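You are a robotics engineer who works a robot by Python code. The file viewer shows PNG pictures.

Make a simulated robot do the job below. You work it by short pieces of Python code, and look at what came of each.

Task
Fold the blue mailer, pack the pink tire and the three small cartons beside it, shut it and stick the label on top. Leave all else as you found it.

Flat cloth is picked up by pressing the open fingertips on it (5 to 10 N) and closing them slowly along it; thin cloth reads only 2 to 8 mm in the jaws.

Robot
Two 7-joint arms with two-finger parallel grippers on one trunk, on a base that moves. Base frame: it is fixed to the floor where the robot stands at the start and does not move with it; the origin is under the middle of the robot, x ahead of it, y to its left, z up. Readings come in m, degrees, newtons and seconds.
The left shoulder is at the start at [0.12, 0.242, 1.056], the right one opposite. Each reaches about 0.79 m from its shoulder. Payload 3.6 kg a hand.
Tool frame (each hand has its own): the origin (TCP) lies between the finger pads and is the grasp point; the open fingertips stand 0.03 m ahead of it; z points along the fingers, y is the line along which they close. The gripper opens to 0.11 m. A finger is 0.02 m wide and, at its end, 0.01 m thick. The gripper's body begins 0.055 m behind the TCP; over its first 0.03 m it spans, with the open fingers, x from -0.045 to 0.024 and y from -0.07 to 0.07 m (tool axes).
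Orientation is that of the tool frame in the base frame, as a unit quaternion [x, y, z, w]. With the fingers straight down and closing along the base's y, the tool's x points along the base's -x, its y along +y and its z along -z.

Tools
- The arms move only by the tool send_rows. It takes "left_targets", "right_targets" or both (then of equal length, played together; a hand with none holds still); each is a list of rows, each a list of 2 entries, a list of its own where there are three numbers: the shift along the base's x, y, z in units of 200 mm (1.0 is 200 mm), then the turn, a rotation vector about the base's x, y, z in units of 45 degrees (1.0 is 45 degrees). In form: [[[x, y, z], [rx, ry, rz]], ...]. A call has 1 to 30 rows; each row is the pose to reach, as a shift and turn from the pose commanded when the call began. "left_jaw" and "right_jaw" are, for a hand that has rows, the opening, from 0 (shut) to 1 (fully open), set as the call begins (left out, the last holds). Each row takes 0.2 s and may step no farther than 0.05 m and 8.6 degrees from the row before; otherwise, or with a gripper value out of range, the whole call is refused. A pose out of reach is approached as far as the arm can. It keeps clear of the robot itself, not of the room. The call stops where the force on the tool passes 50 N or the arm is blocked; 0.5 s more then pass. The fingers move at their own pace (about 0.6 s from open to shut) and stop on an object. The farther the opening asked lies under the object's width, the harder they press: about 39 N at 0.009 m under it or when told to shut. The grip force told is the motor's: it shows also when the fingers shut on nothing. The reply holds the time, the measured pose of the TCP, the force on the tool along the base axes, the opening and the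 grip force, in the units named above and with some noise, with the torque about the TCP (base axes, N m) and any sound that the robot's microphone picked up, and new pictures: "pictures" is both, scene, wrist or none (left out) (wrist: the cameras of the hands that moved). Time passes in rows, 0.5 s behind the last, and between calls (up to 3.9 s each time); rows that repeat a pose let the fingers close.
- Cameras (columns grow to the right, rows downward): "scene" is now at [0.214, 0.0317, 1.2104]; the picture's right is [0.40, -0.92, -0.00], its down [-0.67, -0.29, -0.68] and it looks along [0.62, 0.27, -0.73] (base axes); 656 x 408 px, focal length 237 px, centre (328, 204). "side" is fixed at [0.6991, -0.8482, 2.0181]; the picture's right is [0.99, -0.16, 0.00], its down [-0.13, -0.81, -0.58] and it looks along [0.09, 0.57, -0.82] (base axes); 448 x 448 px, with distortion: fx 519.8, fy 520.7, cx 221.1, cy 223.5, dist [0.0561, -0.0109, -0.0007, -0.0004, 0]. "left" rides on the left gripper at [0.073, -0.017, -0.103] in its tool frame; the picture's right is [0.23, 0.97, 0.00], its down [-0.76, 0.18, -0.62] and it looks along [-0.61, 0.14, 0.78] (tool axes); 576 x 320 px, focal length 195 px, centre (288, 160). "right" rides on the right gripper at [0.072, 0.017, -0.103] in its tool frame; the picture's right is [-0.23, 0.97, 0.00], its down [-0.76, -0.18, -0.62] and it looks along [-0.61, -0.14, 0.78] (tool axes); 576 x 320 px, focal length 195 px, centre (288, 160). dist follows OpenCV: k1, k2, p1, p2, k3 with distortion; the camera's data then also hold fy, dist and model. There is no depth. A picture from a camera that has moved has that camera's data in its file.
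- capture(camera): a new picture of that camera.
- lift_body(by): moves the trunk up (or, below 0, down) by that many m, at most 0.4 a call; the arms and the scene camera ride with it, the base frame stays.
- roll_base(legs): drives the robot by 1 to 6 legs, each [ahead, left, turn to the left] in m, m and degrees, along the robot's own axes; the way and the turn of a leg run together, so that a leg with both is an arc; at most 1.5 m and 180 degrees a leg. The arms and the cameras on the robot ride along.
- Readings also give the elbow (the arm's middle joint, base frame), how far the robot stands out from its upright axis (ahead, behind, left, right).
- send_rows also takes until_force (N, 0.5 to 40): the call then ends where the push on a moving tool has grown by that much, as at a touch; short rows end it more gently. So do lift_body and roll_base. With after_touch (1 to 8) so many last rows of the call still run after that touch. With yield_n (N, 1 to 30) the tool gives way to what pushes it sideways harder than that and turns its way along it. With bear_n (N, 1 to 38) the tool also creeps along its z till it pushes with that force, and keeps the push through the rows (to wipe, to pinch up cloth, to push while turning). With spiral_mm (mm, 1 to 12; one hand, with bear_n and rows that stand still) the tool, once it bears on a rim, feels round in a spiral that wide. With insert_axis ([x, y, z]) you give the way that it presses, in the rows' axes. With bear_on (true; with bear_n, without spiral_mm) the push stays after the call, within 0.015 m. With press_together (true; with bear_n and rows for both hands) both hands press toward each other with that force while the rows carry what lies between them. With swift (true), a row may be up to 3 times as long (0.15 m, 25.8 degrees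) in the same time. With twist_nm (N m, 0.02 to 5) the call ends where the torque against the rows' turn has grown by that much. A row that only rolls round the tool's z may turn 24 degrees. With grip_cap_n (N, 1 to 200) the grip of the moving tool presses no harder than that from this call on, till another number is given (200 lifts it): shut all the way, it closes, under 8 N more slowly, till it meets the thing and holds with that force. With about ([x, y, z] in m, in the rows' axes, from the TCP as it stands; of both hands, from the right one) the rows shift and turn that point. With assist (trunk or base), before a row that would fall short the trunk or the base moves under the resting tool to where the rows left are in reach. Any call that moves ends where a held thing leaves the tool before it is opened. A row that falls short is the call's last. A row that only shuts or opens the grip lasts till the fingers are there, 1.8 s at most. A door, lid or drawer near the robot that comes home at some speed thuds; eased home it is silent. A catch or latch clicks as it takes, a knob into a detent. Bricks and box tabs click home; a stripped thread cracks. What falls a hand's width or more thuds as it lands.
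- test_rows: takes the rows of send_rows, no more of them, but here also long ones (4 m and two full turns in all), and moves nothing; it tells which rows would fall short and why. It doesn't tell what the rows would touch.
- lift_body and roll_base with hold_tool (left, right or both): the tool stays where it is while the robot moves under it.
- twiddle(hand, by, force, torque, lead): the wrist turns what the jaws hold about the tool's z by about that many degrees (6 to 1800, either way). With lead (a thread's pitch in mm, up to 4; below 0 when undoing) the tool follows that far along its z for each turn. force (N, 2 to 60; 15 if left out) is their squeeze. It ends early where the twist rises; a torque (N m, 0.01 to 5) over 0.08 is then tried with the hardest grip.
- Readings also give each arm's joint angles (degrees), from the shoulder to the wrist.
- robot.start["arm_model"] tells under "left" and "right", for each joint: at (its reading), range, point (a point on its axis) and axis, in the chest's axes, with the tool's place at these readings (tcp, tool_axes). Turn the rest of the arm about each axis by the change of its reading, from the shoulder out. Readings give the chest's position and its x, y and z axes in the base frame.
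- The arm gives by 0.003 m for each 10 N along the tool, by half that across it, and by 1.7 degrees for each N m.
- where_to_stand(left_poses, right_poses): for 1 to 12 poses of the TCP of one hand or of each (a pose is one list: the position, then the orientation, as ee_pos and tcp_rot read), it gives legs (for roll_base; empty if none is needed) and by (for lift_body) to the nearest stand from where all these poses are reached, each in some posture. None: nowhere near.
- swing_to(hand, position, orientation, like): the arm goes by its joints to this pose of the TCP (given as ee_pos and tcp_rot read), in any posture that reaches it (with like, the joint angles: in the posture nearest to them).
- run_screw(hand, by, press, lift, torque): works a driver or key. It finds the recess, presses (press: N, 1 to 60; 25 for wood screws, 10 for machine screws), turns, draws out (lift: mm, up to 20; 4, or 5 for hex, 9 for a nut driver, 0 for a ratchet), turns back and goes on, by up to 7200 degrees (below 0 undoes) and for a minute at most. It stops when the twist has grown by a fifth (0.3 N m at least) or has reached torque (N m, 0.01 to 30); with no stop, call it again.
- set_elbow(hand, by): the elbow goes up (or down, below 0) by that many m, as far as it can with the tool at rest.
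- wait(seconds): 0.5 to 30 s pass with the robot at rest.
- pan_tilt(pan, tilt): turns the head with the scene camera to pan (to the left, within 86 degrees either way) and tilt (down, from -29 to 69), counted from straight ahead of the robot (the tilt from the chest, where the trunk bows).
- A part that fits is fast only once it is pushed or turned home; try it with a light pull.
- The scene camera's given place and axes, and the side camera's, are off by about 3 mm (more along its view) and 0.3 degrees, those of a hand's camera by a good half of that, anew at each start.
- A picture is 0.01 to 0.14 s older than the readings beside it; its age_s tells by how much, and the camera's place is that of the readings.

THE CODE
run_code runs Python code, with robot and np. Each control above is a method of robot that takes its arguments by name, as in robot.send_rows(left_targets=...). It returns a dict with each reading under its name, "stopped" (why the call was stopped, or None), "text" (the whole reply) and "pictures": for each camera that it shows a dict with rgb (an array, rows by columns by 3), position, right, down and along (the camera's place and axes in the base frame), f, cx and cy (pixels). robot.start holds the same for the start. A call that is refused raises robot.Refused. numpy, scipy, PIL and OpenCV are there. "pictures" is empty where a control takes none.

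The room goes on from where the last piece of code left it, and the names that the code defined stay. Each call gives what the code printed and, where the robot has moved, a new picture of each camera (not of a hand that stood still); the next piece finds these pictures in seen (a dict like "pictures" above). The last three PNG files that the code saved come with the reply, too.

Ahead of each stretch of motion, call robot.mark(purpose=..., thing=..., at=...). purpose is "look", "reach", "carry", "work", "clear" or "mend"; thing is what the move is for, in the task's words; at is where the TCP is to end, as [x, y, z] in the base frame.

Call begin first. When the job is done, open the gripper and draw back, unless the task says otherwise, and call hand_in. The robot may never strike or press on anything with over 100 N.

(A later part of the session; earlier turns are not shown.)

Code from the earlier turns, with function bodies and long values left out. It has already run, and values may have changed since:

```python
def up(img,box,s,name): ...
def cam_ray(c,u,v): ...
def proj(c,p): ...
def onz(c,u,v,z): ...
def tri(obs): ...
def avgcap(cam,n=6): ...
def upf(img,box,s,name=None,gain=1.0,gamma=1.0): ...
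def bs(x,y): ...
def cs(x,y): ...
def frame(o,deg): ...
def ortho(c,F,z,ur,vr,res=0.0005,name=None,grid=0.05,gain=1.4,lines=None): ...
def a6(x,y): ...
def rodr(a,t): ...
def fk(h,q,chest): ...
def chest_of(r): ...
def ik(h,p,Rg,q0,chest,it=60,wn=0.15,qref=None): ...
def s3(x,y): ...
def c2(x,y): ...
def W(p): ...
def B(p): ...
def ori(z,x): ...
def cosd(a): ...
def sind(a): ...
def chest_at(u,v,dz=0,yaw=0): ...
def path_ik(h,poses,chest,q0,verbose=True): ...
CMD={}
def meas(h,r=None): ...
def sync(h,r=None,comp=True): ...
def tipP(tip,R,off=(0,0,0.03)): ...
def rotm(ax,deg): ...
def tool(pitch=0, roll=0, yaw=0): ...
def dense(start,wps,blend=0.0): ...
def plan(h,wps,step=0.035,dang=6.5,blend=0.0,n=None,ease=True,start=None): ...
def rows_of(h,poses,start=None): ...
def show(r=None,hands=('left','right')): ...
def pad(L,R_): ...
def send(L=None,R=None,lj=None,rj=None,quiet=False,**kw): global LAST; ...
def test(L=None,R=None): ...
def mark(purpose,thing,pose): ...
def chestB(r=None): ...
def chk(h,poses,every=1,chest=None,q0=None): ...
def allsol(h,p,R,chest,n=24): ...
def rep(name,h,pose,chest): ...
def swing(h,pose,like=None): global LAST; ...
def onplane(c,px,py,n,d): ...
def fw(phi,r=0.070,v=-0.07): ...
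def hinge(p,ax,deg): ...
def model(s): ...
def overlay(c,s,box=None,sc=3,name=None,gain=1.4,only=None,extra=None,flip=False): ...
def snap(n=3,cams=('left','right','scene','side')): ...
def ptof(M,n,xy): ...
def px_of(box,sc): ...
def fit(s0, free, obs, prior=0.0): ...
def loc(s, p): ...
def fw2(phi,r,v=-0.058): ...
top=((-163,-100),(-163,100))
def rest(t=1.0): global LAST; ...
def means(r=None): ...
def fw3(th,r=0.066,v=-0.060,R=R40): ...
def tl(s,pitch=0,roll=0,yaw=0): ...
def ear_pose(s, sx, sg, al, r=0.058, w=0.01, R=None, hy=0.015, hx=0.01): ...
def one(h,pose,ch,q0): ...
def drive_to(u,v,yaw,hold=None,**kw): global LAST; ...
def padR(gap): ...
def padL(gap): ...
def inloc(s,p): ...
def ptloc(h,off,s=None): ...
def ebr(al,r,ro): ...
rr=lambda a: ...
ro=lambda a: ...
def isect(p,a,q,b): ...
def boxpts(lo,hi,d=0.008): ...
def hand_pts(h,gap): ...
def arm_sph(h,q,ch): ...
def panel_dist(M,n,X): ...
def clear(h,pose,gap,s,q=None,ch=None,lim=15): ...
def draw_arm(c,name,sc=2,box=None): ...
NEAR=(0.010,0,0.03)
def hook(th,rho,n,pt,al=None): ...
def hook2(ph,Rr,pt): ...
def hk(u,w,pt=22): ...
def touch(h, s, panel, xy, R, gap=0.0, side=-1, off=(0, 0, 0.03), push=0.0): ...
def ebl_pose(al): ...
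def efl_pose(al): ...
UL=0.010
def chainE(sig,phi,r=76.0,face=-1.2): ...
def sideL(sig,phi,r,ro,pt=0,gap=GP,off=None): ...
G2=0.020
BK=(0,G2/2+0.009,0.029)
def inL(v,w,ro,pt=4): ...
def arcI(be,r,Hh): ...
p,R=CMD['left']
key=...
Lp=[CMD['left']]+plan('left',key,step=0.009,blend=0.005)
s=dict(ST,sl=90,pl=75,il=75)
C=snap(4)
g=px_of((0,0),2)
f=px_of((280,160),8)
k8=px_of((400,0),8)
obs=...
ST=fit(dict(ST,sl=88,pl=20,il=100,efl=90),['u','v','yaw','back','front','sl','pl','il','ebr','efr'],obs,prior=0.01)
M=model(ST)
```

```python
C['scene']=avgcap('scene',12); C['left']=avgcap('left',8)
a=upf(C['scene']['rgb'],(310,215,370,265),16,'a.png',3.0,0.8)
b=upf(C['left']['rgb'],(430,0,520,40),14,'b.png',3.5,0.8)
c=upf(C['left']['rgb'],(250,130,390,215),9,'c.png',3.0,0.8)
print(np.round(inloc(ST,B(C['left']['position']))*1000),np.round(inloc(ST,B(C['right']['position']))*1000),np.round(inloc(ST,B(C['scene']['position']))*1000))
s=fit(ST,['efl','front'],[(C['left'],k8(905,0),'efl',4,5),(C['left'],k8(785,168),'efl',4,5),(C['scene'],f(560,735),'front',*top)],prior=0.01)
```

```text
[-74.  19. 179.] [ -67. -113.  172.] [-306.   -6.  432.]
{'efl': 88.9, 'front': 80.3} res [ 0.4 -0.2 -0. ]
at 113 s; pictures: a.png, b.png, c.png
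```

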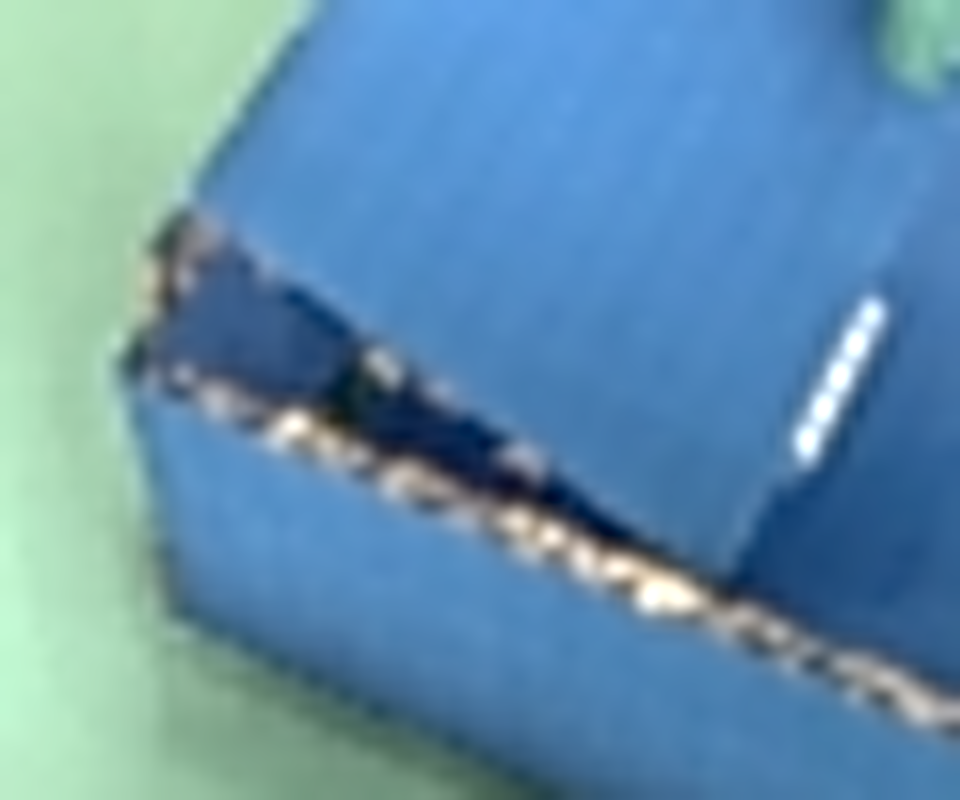

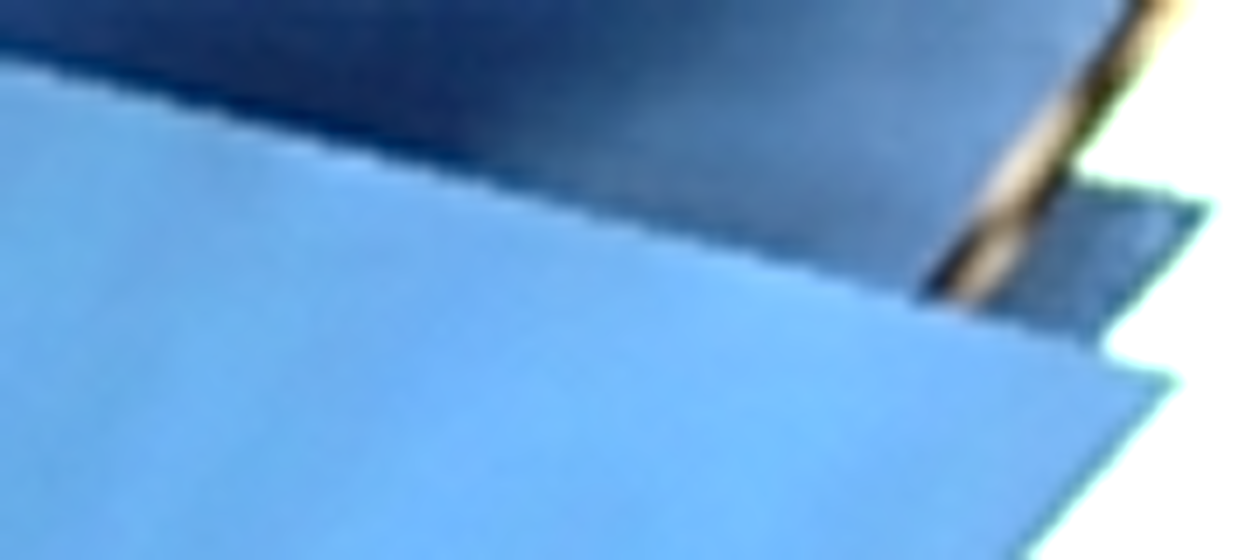

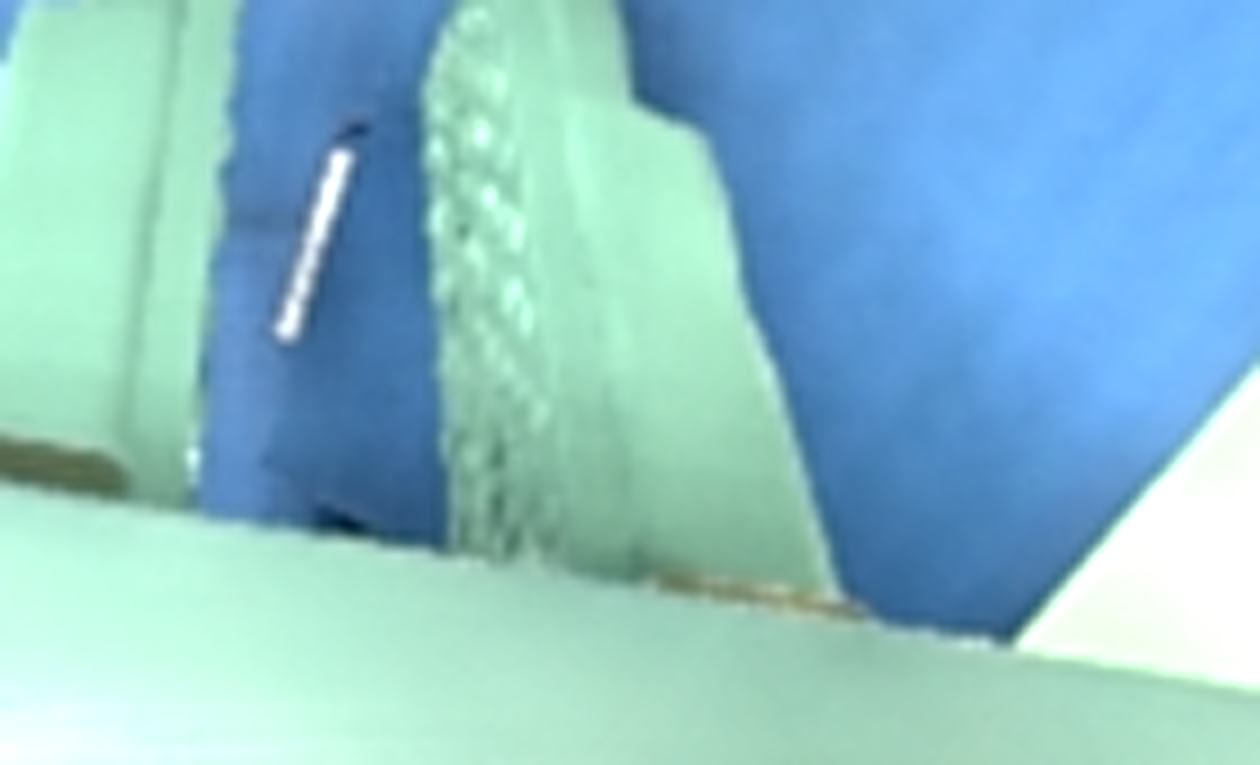

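```python
r=rest(1.0); means(); print(ptloc('left',BK))
sync('left',comp=False); sync('right',comp=False)
OFFV=0.0
Lp=plan('left',[inL(63,72,4),inL(61,90,1),inL(63,104,-3)],step=0.009,blend=0.005)
mark('mend','blue mailer left inner wall',Lp[-1])
send(Lp+[Lp[-1]]*2); means(); print(ptloc('left',BK))
C=snap(3); s=dict(ST,sl=88,pl=20,il=55,front=80)
overlay(C['right'],s,(300,0,576,160),4,'a.png',only=['ebl','back','il'],gain=2); overlay(C['left'],s,None,2,'c.png',only=['front','sl','il','pl','ebl'],gain=2);
```

```text
left tip [13.  44.2 53.3] z [ 0.08  0.09 -0.99] x [-1.   -0.05 -0.08] F [0.51 0.24 2.1 ] M [ 0.061  0.021 -0.01 ] gap 18.4 grip 0.1 q [ 108   20  -92   98  121 -111  110] dcmd [ 0.  -1.2 -4.9]
right tip [  65.8 -129.9   77. ] z [ 0.39  0.03 -0.92] x [-0.92 -0.04 -0.39] F [-1.4   0.82  6.5 ] M [0.004 0.041 0.01 ] gap 0.0 grip 30.5 q [ 127   30 -114  113 -125   82 -113] dcmd [-0.3 -0.8 -0.8]
t 113.9 stopped None ['stops so far: 1, the hardest at 52 N']
{'left_mean force': array([0.6 , 0.41, 2.39]), 'right_mean force': array([-0.82, -0.11,  6.06])}
[ 8.9 65.4 55.6]
left tip [ 13.7  40.9 104.6] z [ 0.07 -0.05 -1.  ] x [-1.   -0.05 -0.07] F [0.23 0.34 0.2 ] M [-0.041  0.004 -0.01 ] gap 18.3 grip 0.0 q [ 111   24  -87   99  128 -110  106] dcmd [-0.3 -0.7  0.3]
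right tip [  65.7 -129.9   76.9] z [ 0.39  0.03 -0.92] x [-0.92 -0.04 -0.39] F [-0.84 -0.55  6.7 ] M [-0.056  0.02   0.03 ] gap 0.0 grip 29.8 q [ 127   30 -114  113 -125   82 -113] dcmd [-0.1  0.  -0.1]
t 116.5 stopped None ["left joints allow a turn about the tool's z of: [310.0, -110.0]", 'stops so far: 1, the hardest at 52 N']
{'left_mean force': array([-0.04,  0.06,  0.35]), 'right_mean force': array([-1.34, -0.33,  6.95])}
[  9.6  62.3 104.3]
at 116 s; pictures: scene, left, side, a.png, c.png
```

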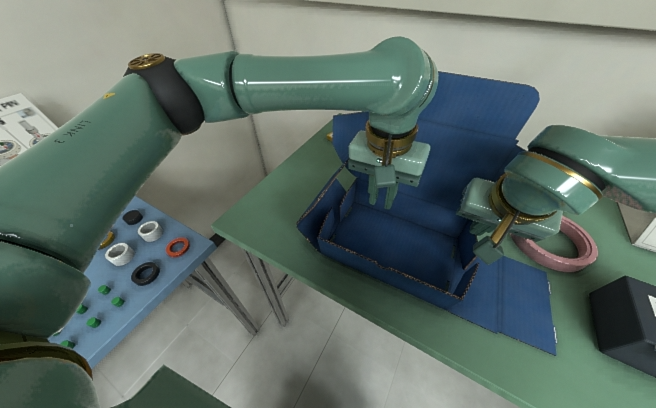

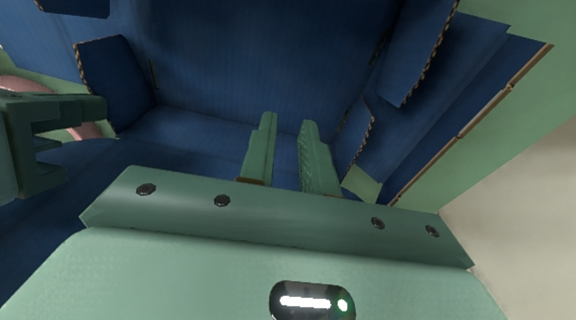

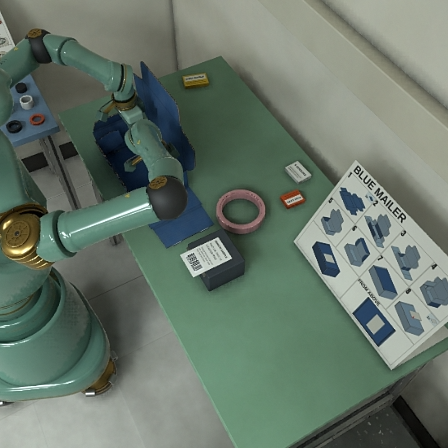

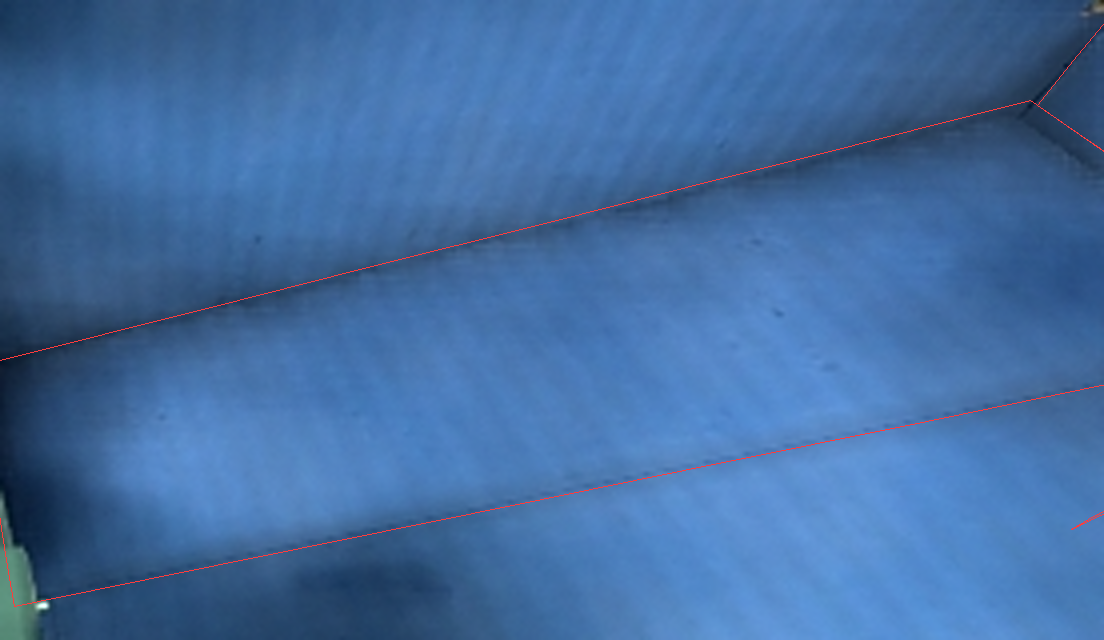

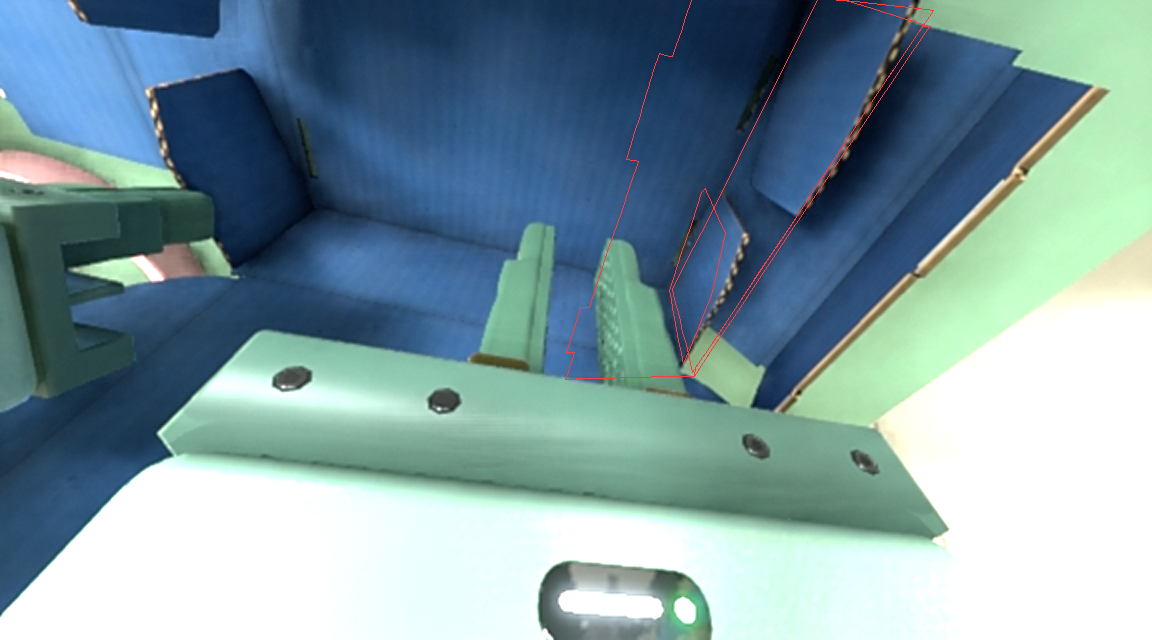

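```python
g=px_of((0,0),2)
obs=[(C['left'],g(1021,50),'sl',(-85,205,3)),(C['left'],g(1103,89),'il',1),(C['left'],g(1010,66),'il',(-81.3,212,3)),(C['left'],g(917,276),'il',5),(C['left'],g(1024,171),'il',2),(C['left'],g(765,366),'il',(81.3,212,3)),
(C['left'],g(301,119),'base',(27.5,-120.3,3)),(C['left'],g(314,177),'base',(62,-120.3,3)),(C['left'],g(742,128),'base',(-27.5,120.3,3)),(C['left'],g(746,238),'ebl',3),(C['left'],g(685,362),'ebl',5),(C['left'],g(801,213),'efl',3),(C['left'],g(912,5),'efl',4,5),(C['left'],g(152,92),'ebr',3),(C['left'],g(228,265),'ebr',5),
(C['right'],px_of((300,0),4)(600,484),'back',(162.5,-100,3),(162.5,100,3)),(C['right'],px_of((300,0),4)(1000,404),'back',(162.5,-100,3),(162.5,100,3)),(C['right'],px_of((300,0),4)(600,217),'base',(83,-100,3),(83,100,3))]
ST=fit(dict(ST,sl=50,pl=8,il=58,ebl=88,efl=85,front=80),['u','v','yaw','back','front','sl','pl','il','ebr','ebl','efl'],obs,prior=0.01)
print(ptloc('right',NEAR),-123.3-41*cosd(ST['ebr']))
overlay(C['left'],ST,(250,0,576,220),4,'c.png',only=['front','sl','il','pl','efl','ebl','back'],gain=1.8);overlay(C['scene'],ST,(280,130,500,320),5,'a.png');
```

```text
{'u': 7.1, 'v': -3.7, 'yaw': 2.8, 'back': 90.9, 'front': 81.6, 'sl': 46.6, 'pl': 64.6, 'il': 7.4, 'ebr': 74.6, 'ebl': 88.0, 'efl': 80.5} res [-1.5  1.7  0.5 -1.8  0.8 -0.2  2.4 -4.3 -5.2  2.4 -2.3 -0.2 -0.   0.1
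 -0.1  0.1 -0.8  1.4  0.1 -0.6 -1.9  1.3 -0.1  0.1 -0.3 -0.  -0.3  4.3
  2.1  0.5  0.7  1.3]
[  43.2 -128.8   72.8] -134.1534665606913
at 116 s; pictures: c.png, a.png
```

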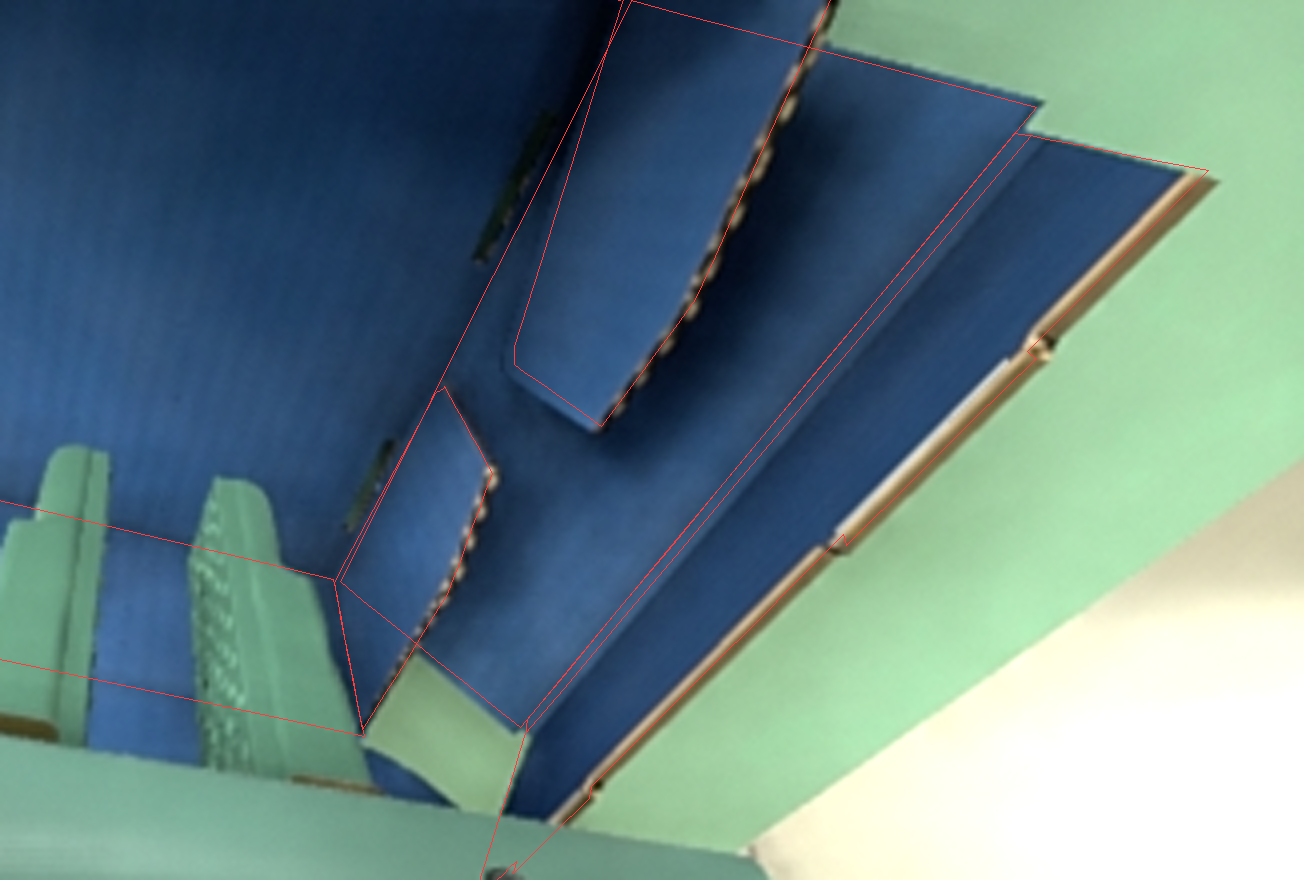

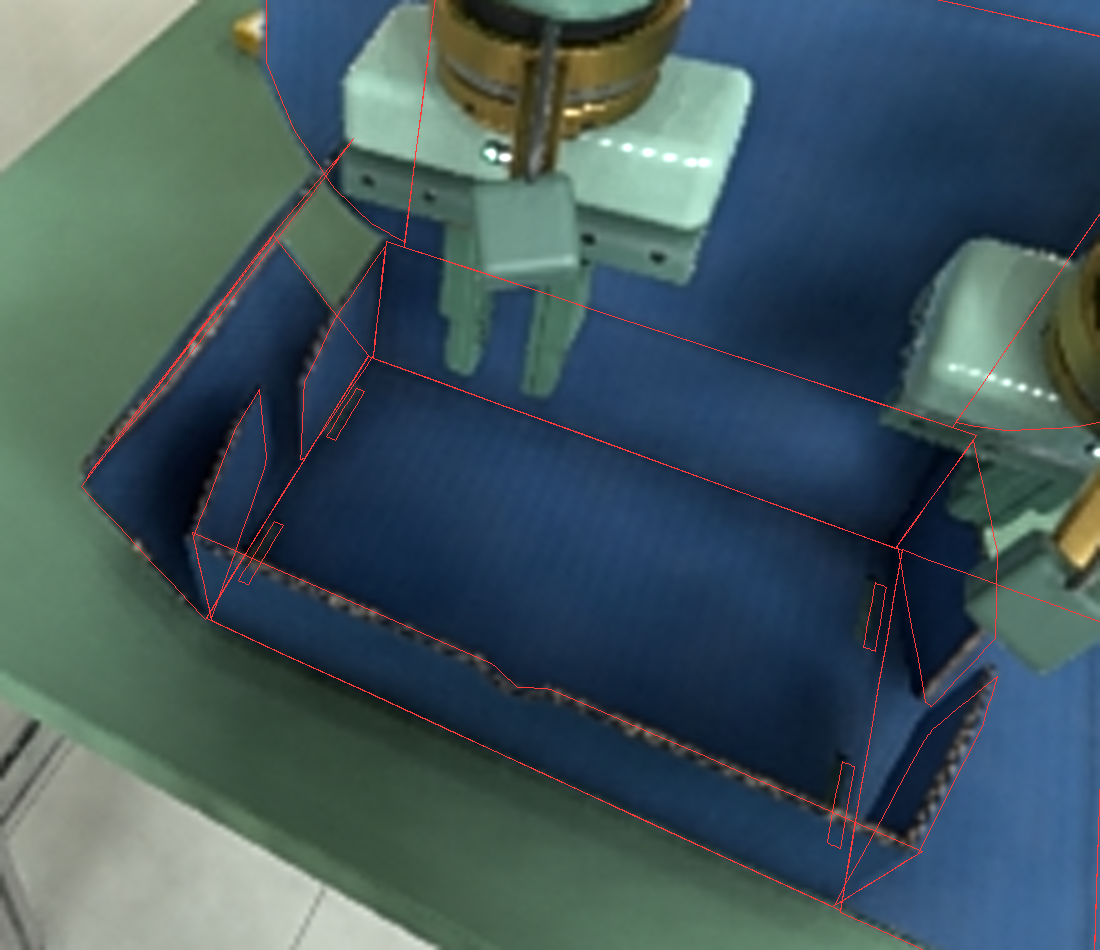

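```python
ST=dict(ST,pl=32,il=40,front=80.5)
sync('left'); sync('right',comp=False)
GW=0.080; IB=(0,-GW/2-0.009,0.029); IP=(0,-GW/2,0.03); OFF=np.zeros(2); UL=0.006
def vw(v,w,off,ro=0,pt=4): return tipP(loc(ST,[UL,v/1000,w/1000]),tl(ST,pt,ro),off)
wp=[vw(45,130,IB),vw(95,156,IB),vw(160,156,IB),vw(172,125,IB)]
Lp=plan('left',wp,step=0.035,blend=0.015)
key=[(47,72,60),(58,76,60),(70,79,60),(80,82,60),(88,85,60),(91,88,60)]
Lp+=plan('left',[sideL(a,b,r,0,4,off=IB) for a,b,r in key],step=0.013,blend=0.006,start=Lp[-1])
print(len(Lp),[clear('left',P_,GW,ST) for P_ in Lp[:8]])
Rh=(CMD['right'][0]+np.array([0.002,0,0.0015]),CMD['right'][1])
mark('mend','blue mailer left side wall',Lp[-1])
send(Lp+[Lp[-1]]*2,[Rh],lj=GW); means(); print(ptloc('left',IP),ptloc('right',NEAR))
C=snap(2); s=dict(ST,sl=90,pl=40,il=48)
overlay(C['scene'],s,(280,130,500,320),5,'a.png'); overlay(C['left'],s,None,2,'c.png',only=['front','sl','il','pl','back','slotr1'],gain=1.8);
```

```text
19 [{}, {}, {}, {}, {}, {}, {}, {}]
left tip [  7.4 105.1  88.5] z [ 0.07  0.   -1.  ] x [-1.   -0.05 -0.07] F [-0.73 -0.27  0.8 ] M [ 0.034 -0.023  0.01 ] gap 79.8 grip 0.1 q [ 108   33  -87  104  126 -112  103] dcmd [-0.5 -0.1  1.5]
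right tip [  67.  -129.6   77.8] z [ 0.39  0.03 -0.92] x [-0.92 -0.04 -0.39] F [-1.02 -0.17  7.  ] M [-0.024  0.051 -0.03 ] gap 0.0 grip 30.3 q [ 127   30 -114  112 -125   82 -113] dcmd [-0.6  0.3 -0.6]
t 120.7 stopped None ["left joints allow a turn about the tool's z of: [300.0, -110.0]", "right joints allow a turn about the tool's z of: [310.0, -70.0]", 'stops so far: 1, the hardest at 52 N']
{'left_mean force': array([0.25, 0.17, 0.35]), 'right_mean force': array([-1.84, -0.55,  7.16])}
[ 5.6 68.6 88.2] [  44.6 -128.6   73.7]
at 121 s; pictures: scene, left, side, a.png, c.png
```

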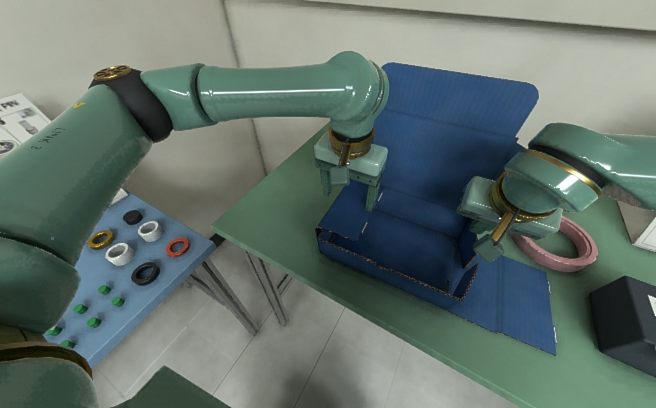

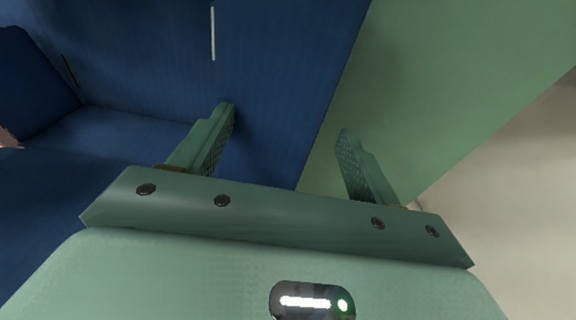

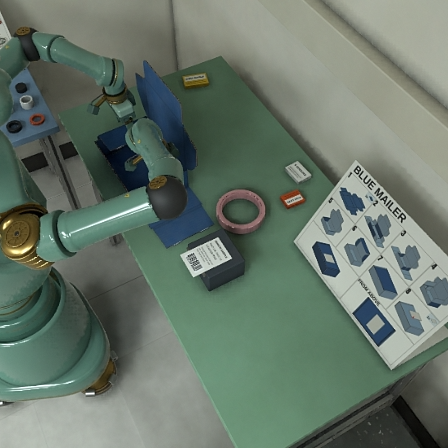

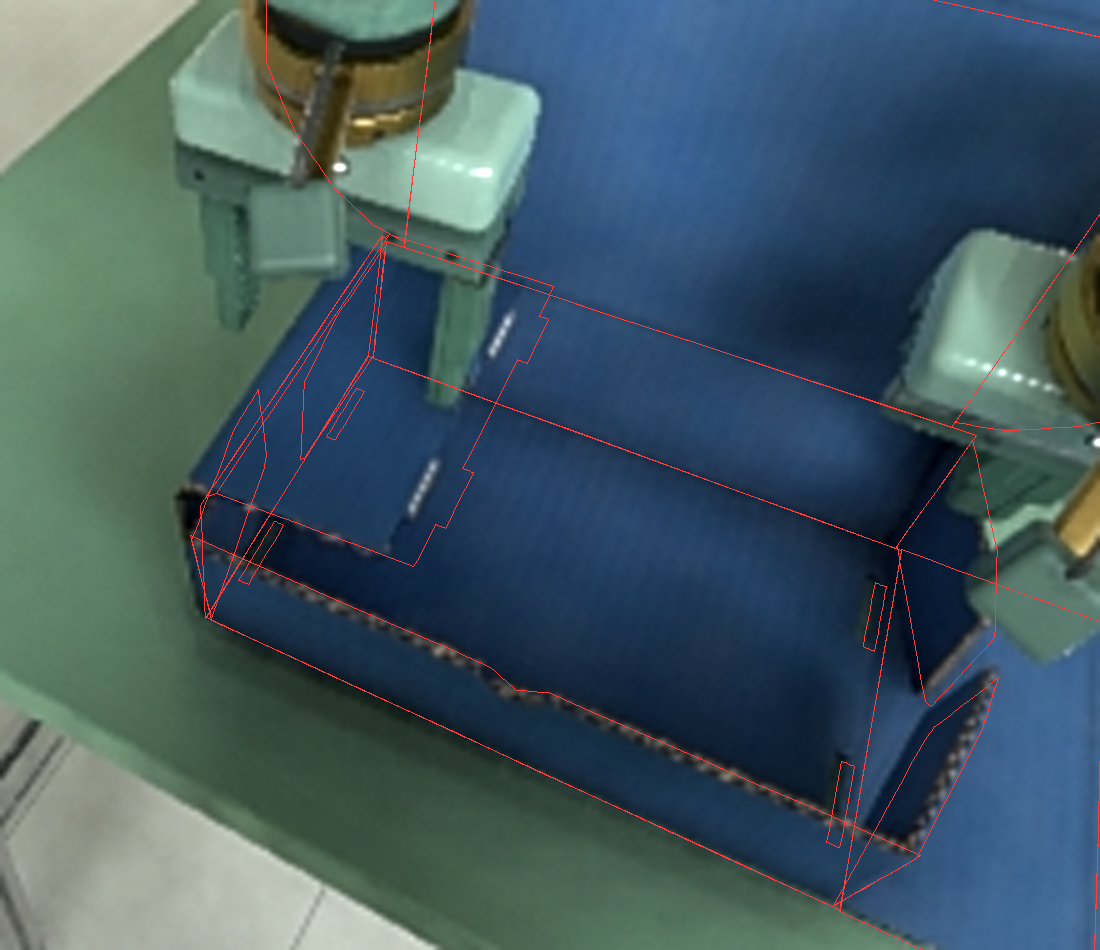

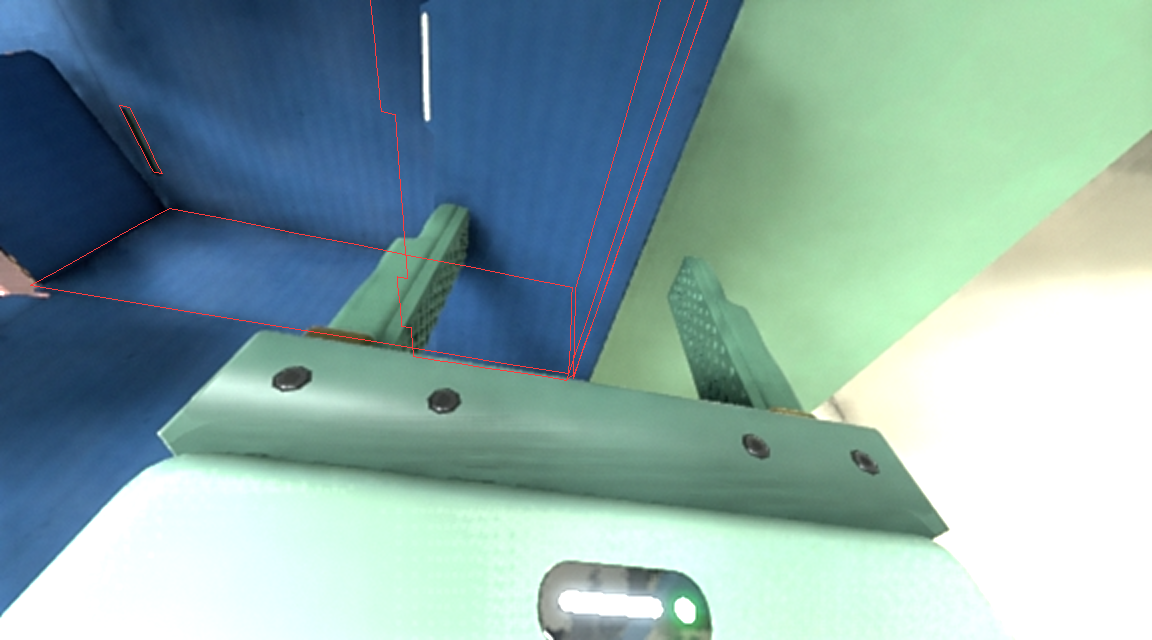

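```python
Lp=plan('left',[vw(63,78,IP),vw(64,66.5,IP),vw(68,57,IP),vw(74,48,IP),vw(81.5,39,IP)],step=0.006,blend=0.004)
mark('work','blue mailer left inner wall',vw(83,24,IP))
send(Lp+[Lp[-1]]*2,until_force=9); means(); print(ptloc('left',IP),ptloc('right',NEAR))
C=snap(2); s=dict(ST,sl=88,pl=60,il=80)
overlay(C['scene'],s,(280,130,500,320),5,'a.png'); overlay(C['left'],s,None,2,'c.png',only=['front','sl','il','pl','back','slotr1'],gain=1.8);
```

```text
left tip [ 8.1 99.  74.8] z [ 0.07 -0.01 -1.  ] x [-1.   -0.05 -0.07] F [-0.71 -0.49  2.9 ] M [-0.114  0.009 -0.02 ] gap 79.8 grip 0.2 q [ 106   32  -87  104  123 -110  103] dcmd [-0.1 -0.1  0.9]
right tip [  67.3 -129.7   78.3] z [ 0.39  0.03 -0.92] x [-0.92 -0.04 -0.39] F [0.9  0.42 3.3 ] M [ 0.006 -0.013  0.02 ] gap 0.0 grip 30.5 q [ 127   30 -114  112 -125   82 -113] dcmd [-0.4  0.2 -0.1]
t 122.4 stopped stopped in row 6 (left hand): the force on the tool changed by as much as was asked; the commanded pose now lies on the row's line, as far along as the tool got ["left joints allow a turn about the tool's z of: [300.0, -110.0]", 'stops so far: 1, the hardest at 52 N', "stopped in row 6 (left hand): the force on the tool changed by as much as was asked; the commanded pose now lies on the row's line, as far along as the tool got"]
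{}
[ 5.8 62.5 75.1] [  44.8 -128.7   74.2]
at 122 s; pictures: scene, left, side, a.png, c.png
```

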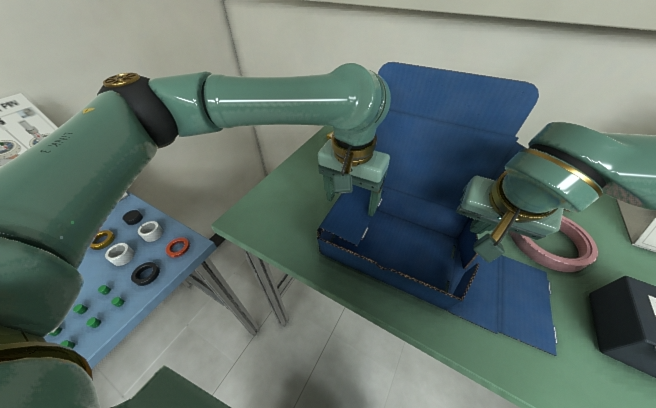

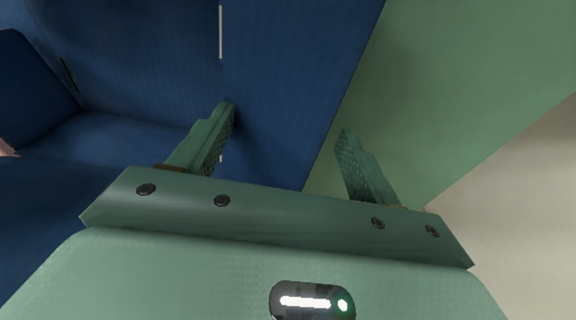

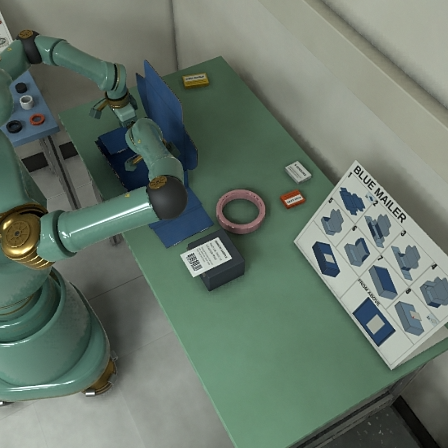

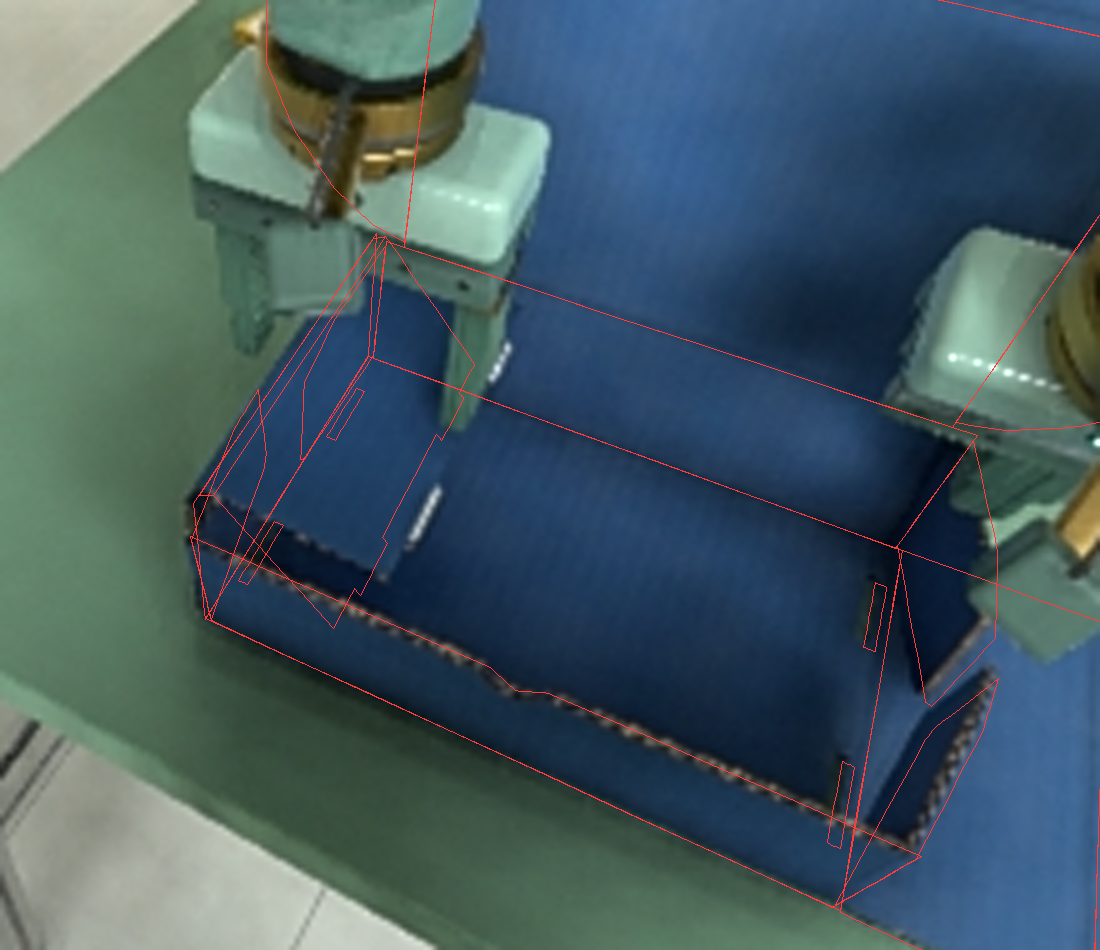

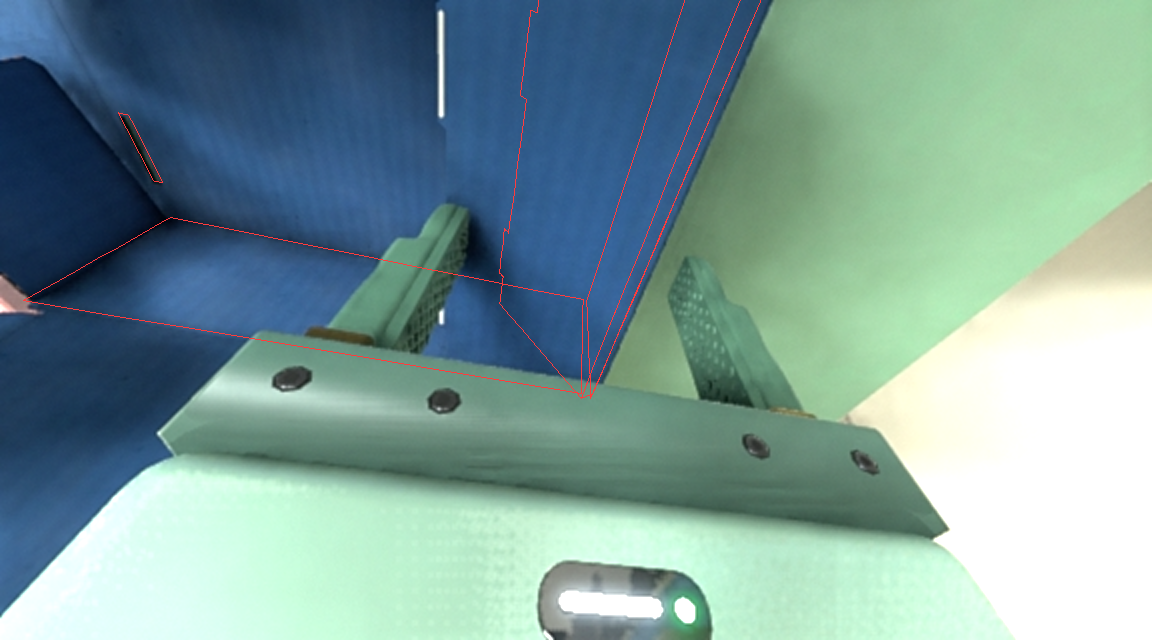

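```python
sync('left',comp=False); sync('right',comp=False)
Lp=plan('left',[vw(63,66.5,IP),vw(66,57,IP),vw(69,51,IP)],step=0.0012,blend=0.004,ease=False)
print(len(Lp))
send(Lp,until_force=16); print(ptloc('left',IP),ptloc('right',NEAR))
C=snap(2); s=dict(ST,sl=88,pl=40,il=85)
overlay(C['scene'],s,(280,190,400,280),9,'a.png',only=['front','sl','il','pl'],gain=1.8); overlay(C['left'],s,None,2,'c.png',only=['front','sl','il','pl','back','slotr1'],gain=1.8);
```

```text
21
left tip [  7.9 104.5  50. ] z [ 0.07  0.02 -1.  ] x [-1.   -0.05 -0.07] F [-0.06 -1.04  1.5 ] M [-0.127 -0.029  0.03 ] gap 80.1 grip 0.0 q [ 104   33  -89  104  119 -109  103] dcmd [-0.1 -1.5 -1.3]
right tip [  67.1 -129.9   78.2] z [ 0.38  0.03 -0.92] x [-0.92 -0.04 -0.38] F [ 0.26 -1.05  3.3 ] M [-0.019  0.007 -0.01 ] gap 0.0 grip 30.4 q [ 127   30 -114  112 -125   82 -113] dcmd [-0.2 -0.2 -0.1]
t 126.9 stopped None ["left joints allow a turn about the tool's z of: [300.0, -100.0]", 'stops so far: 1, the hardest at 52 N']
[ 6.2 68.  49.1] [  44.6 -128.9   74.1]
at 127 s; pictures: scene, left, side, a.png, c.png
```

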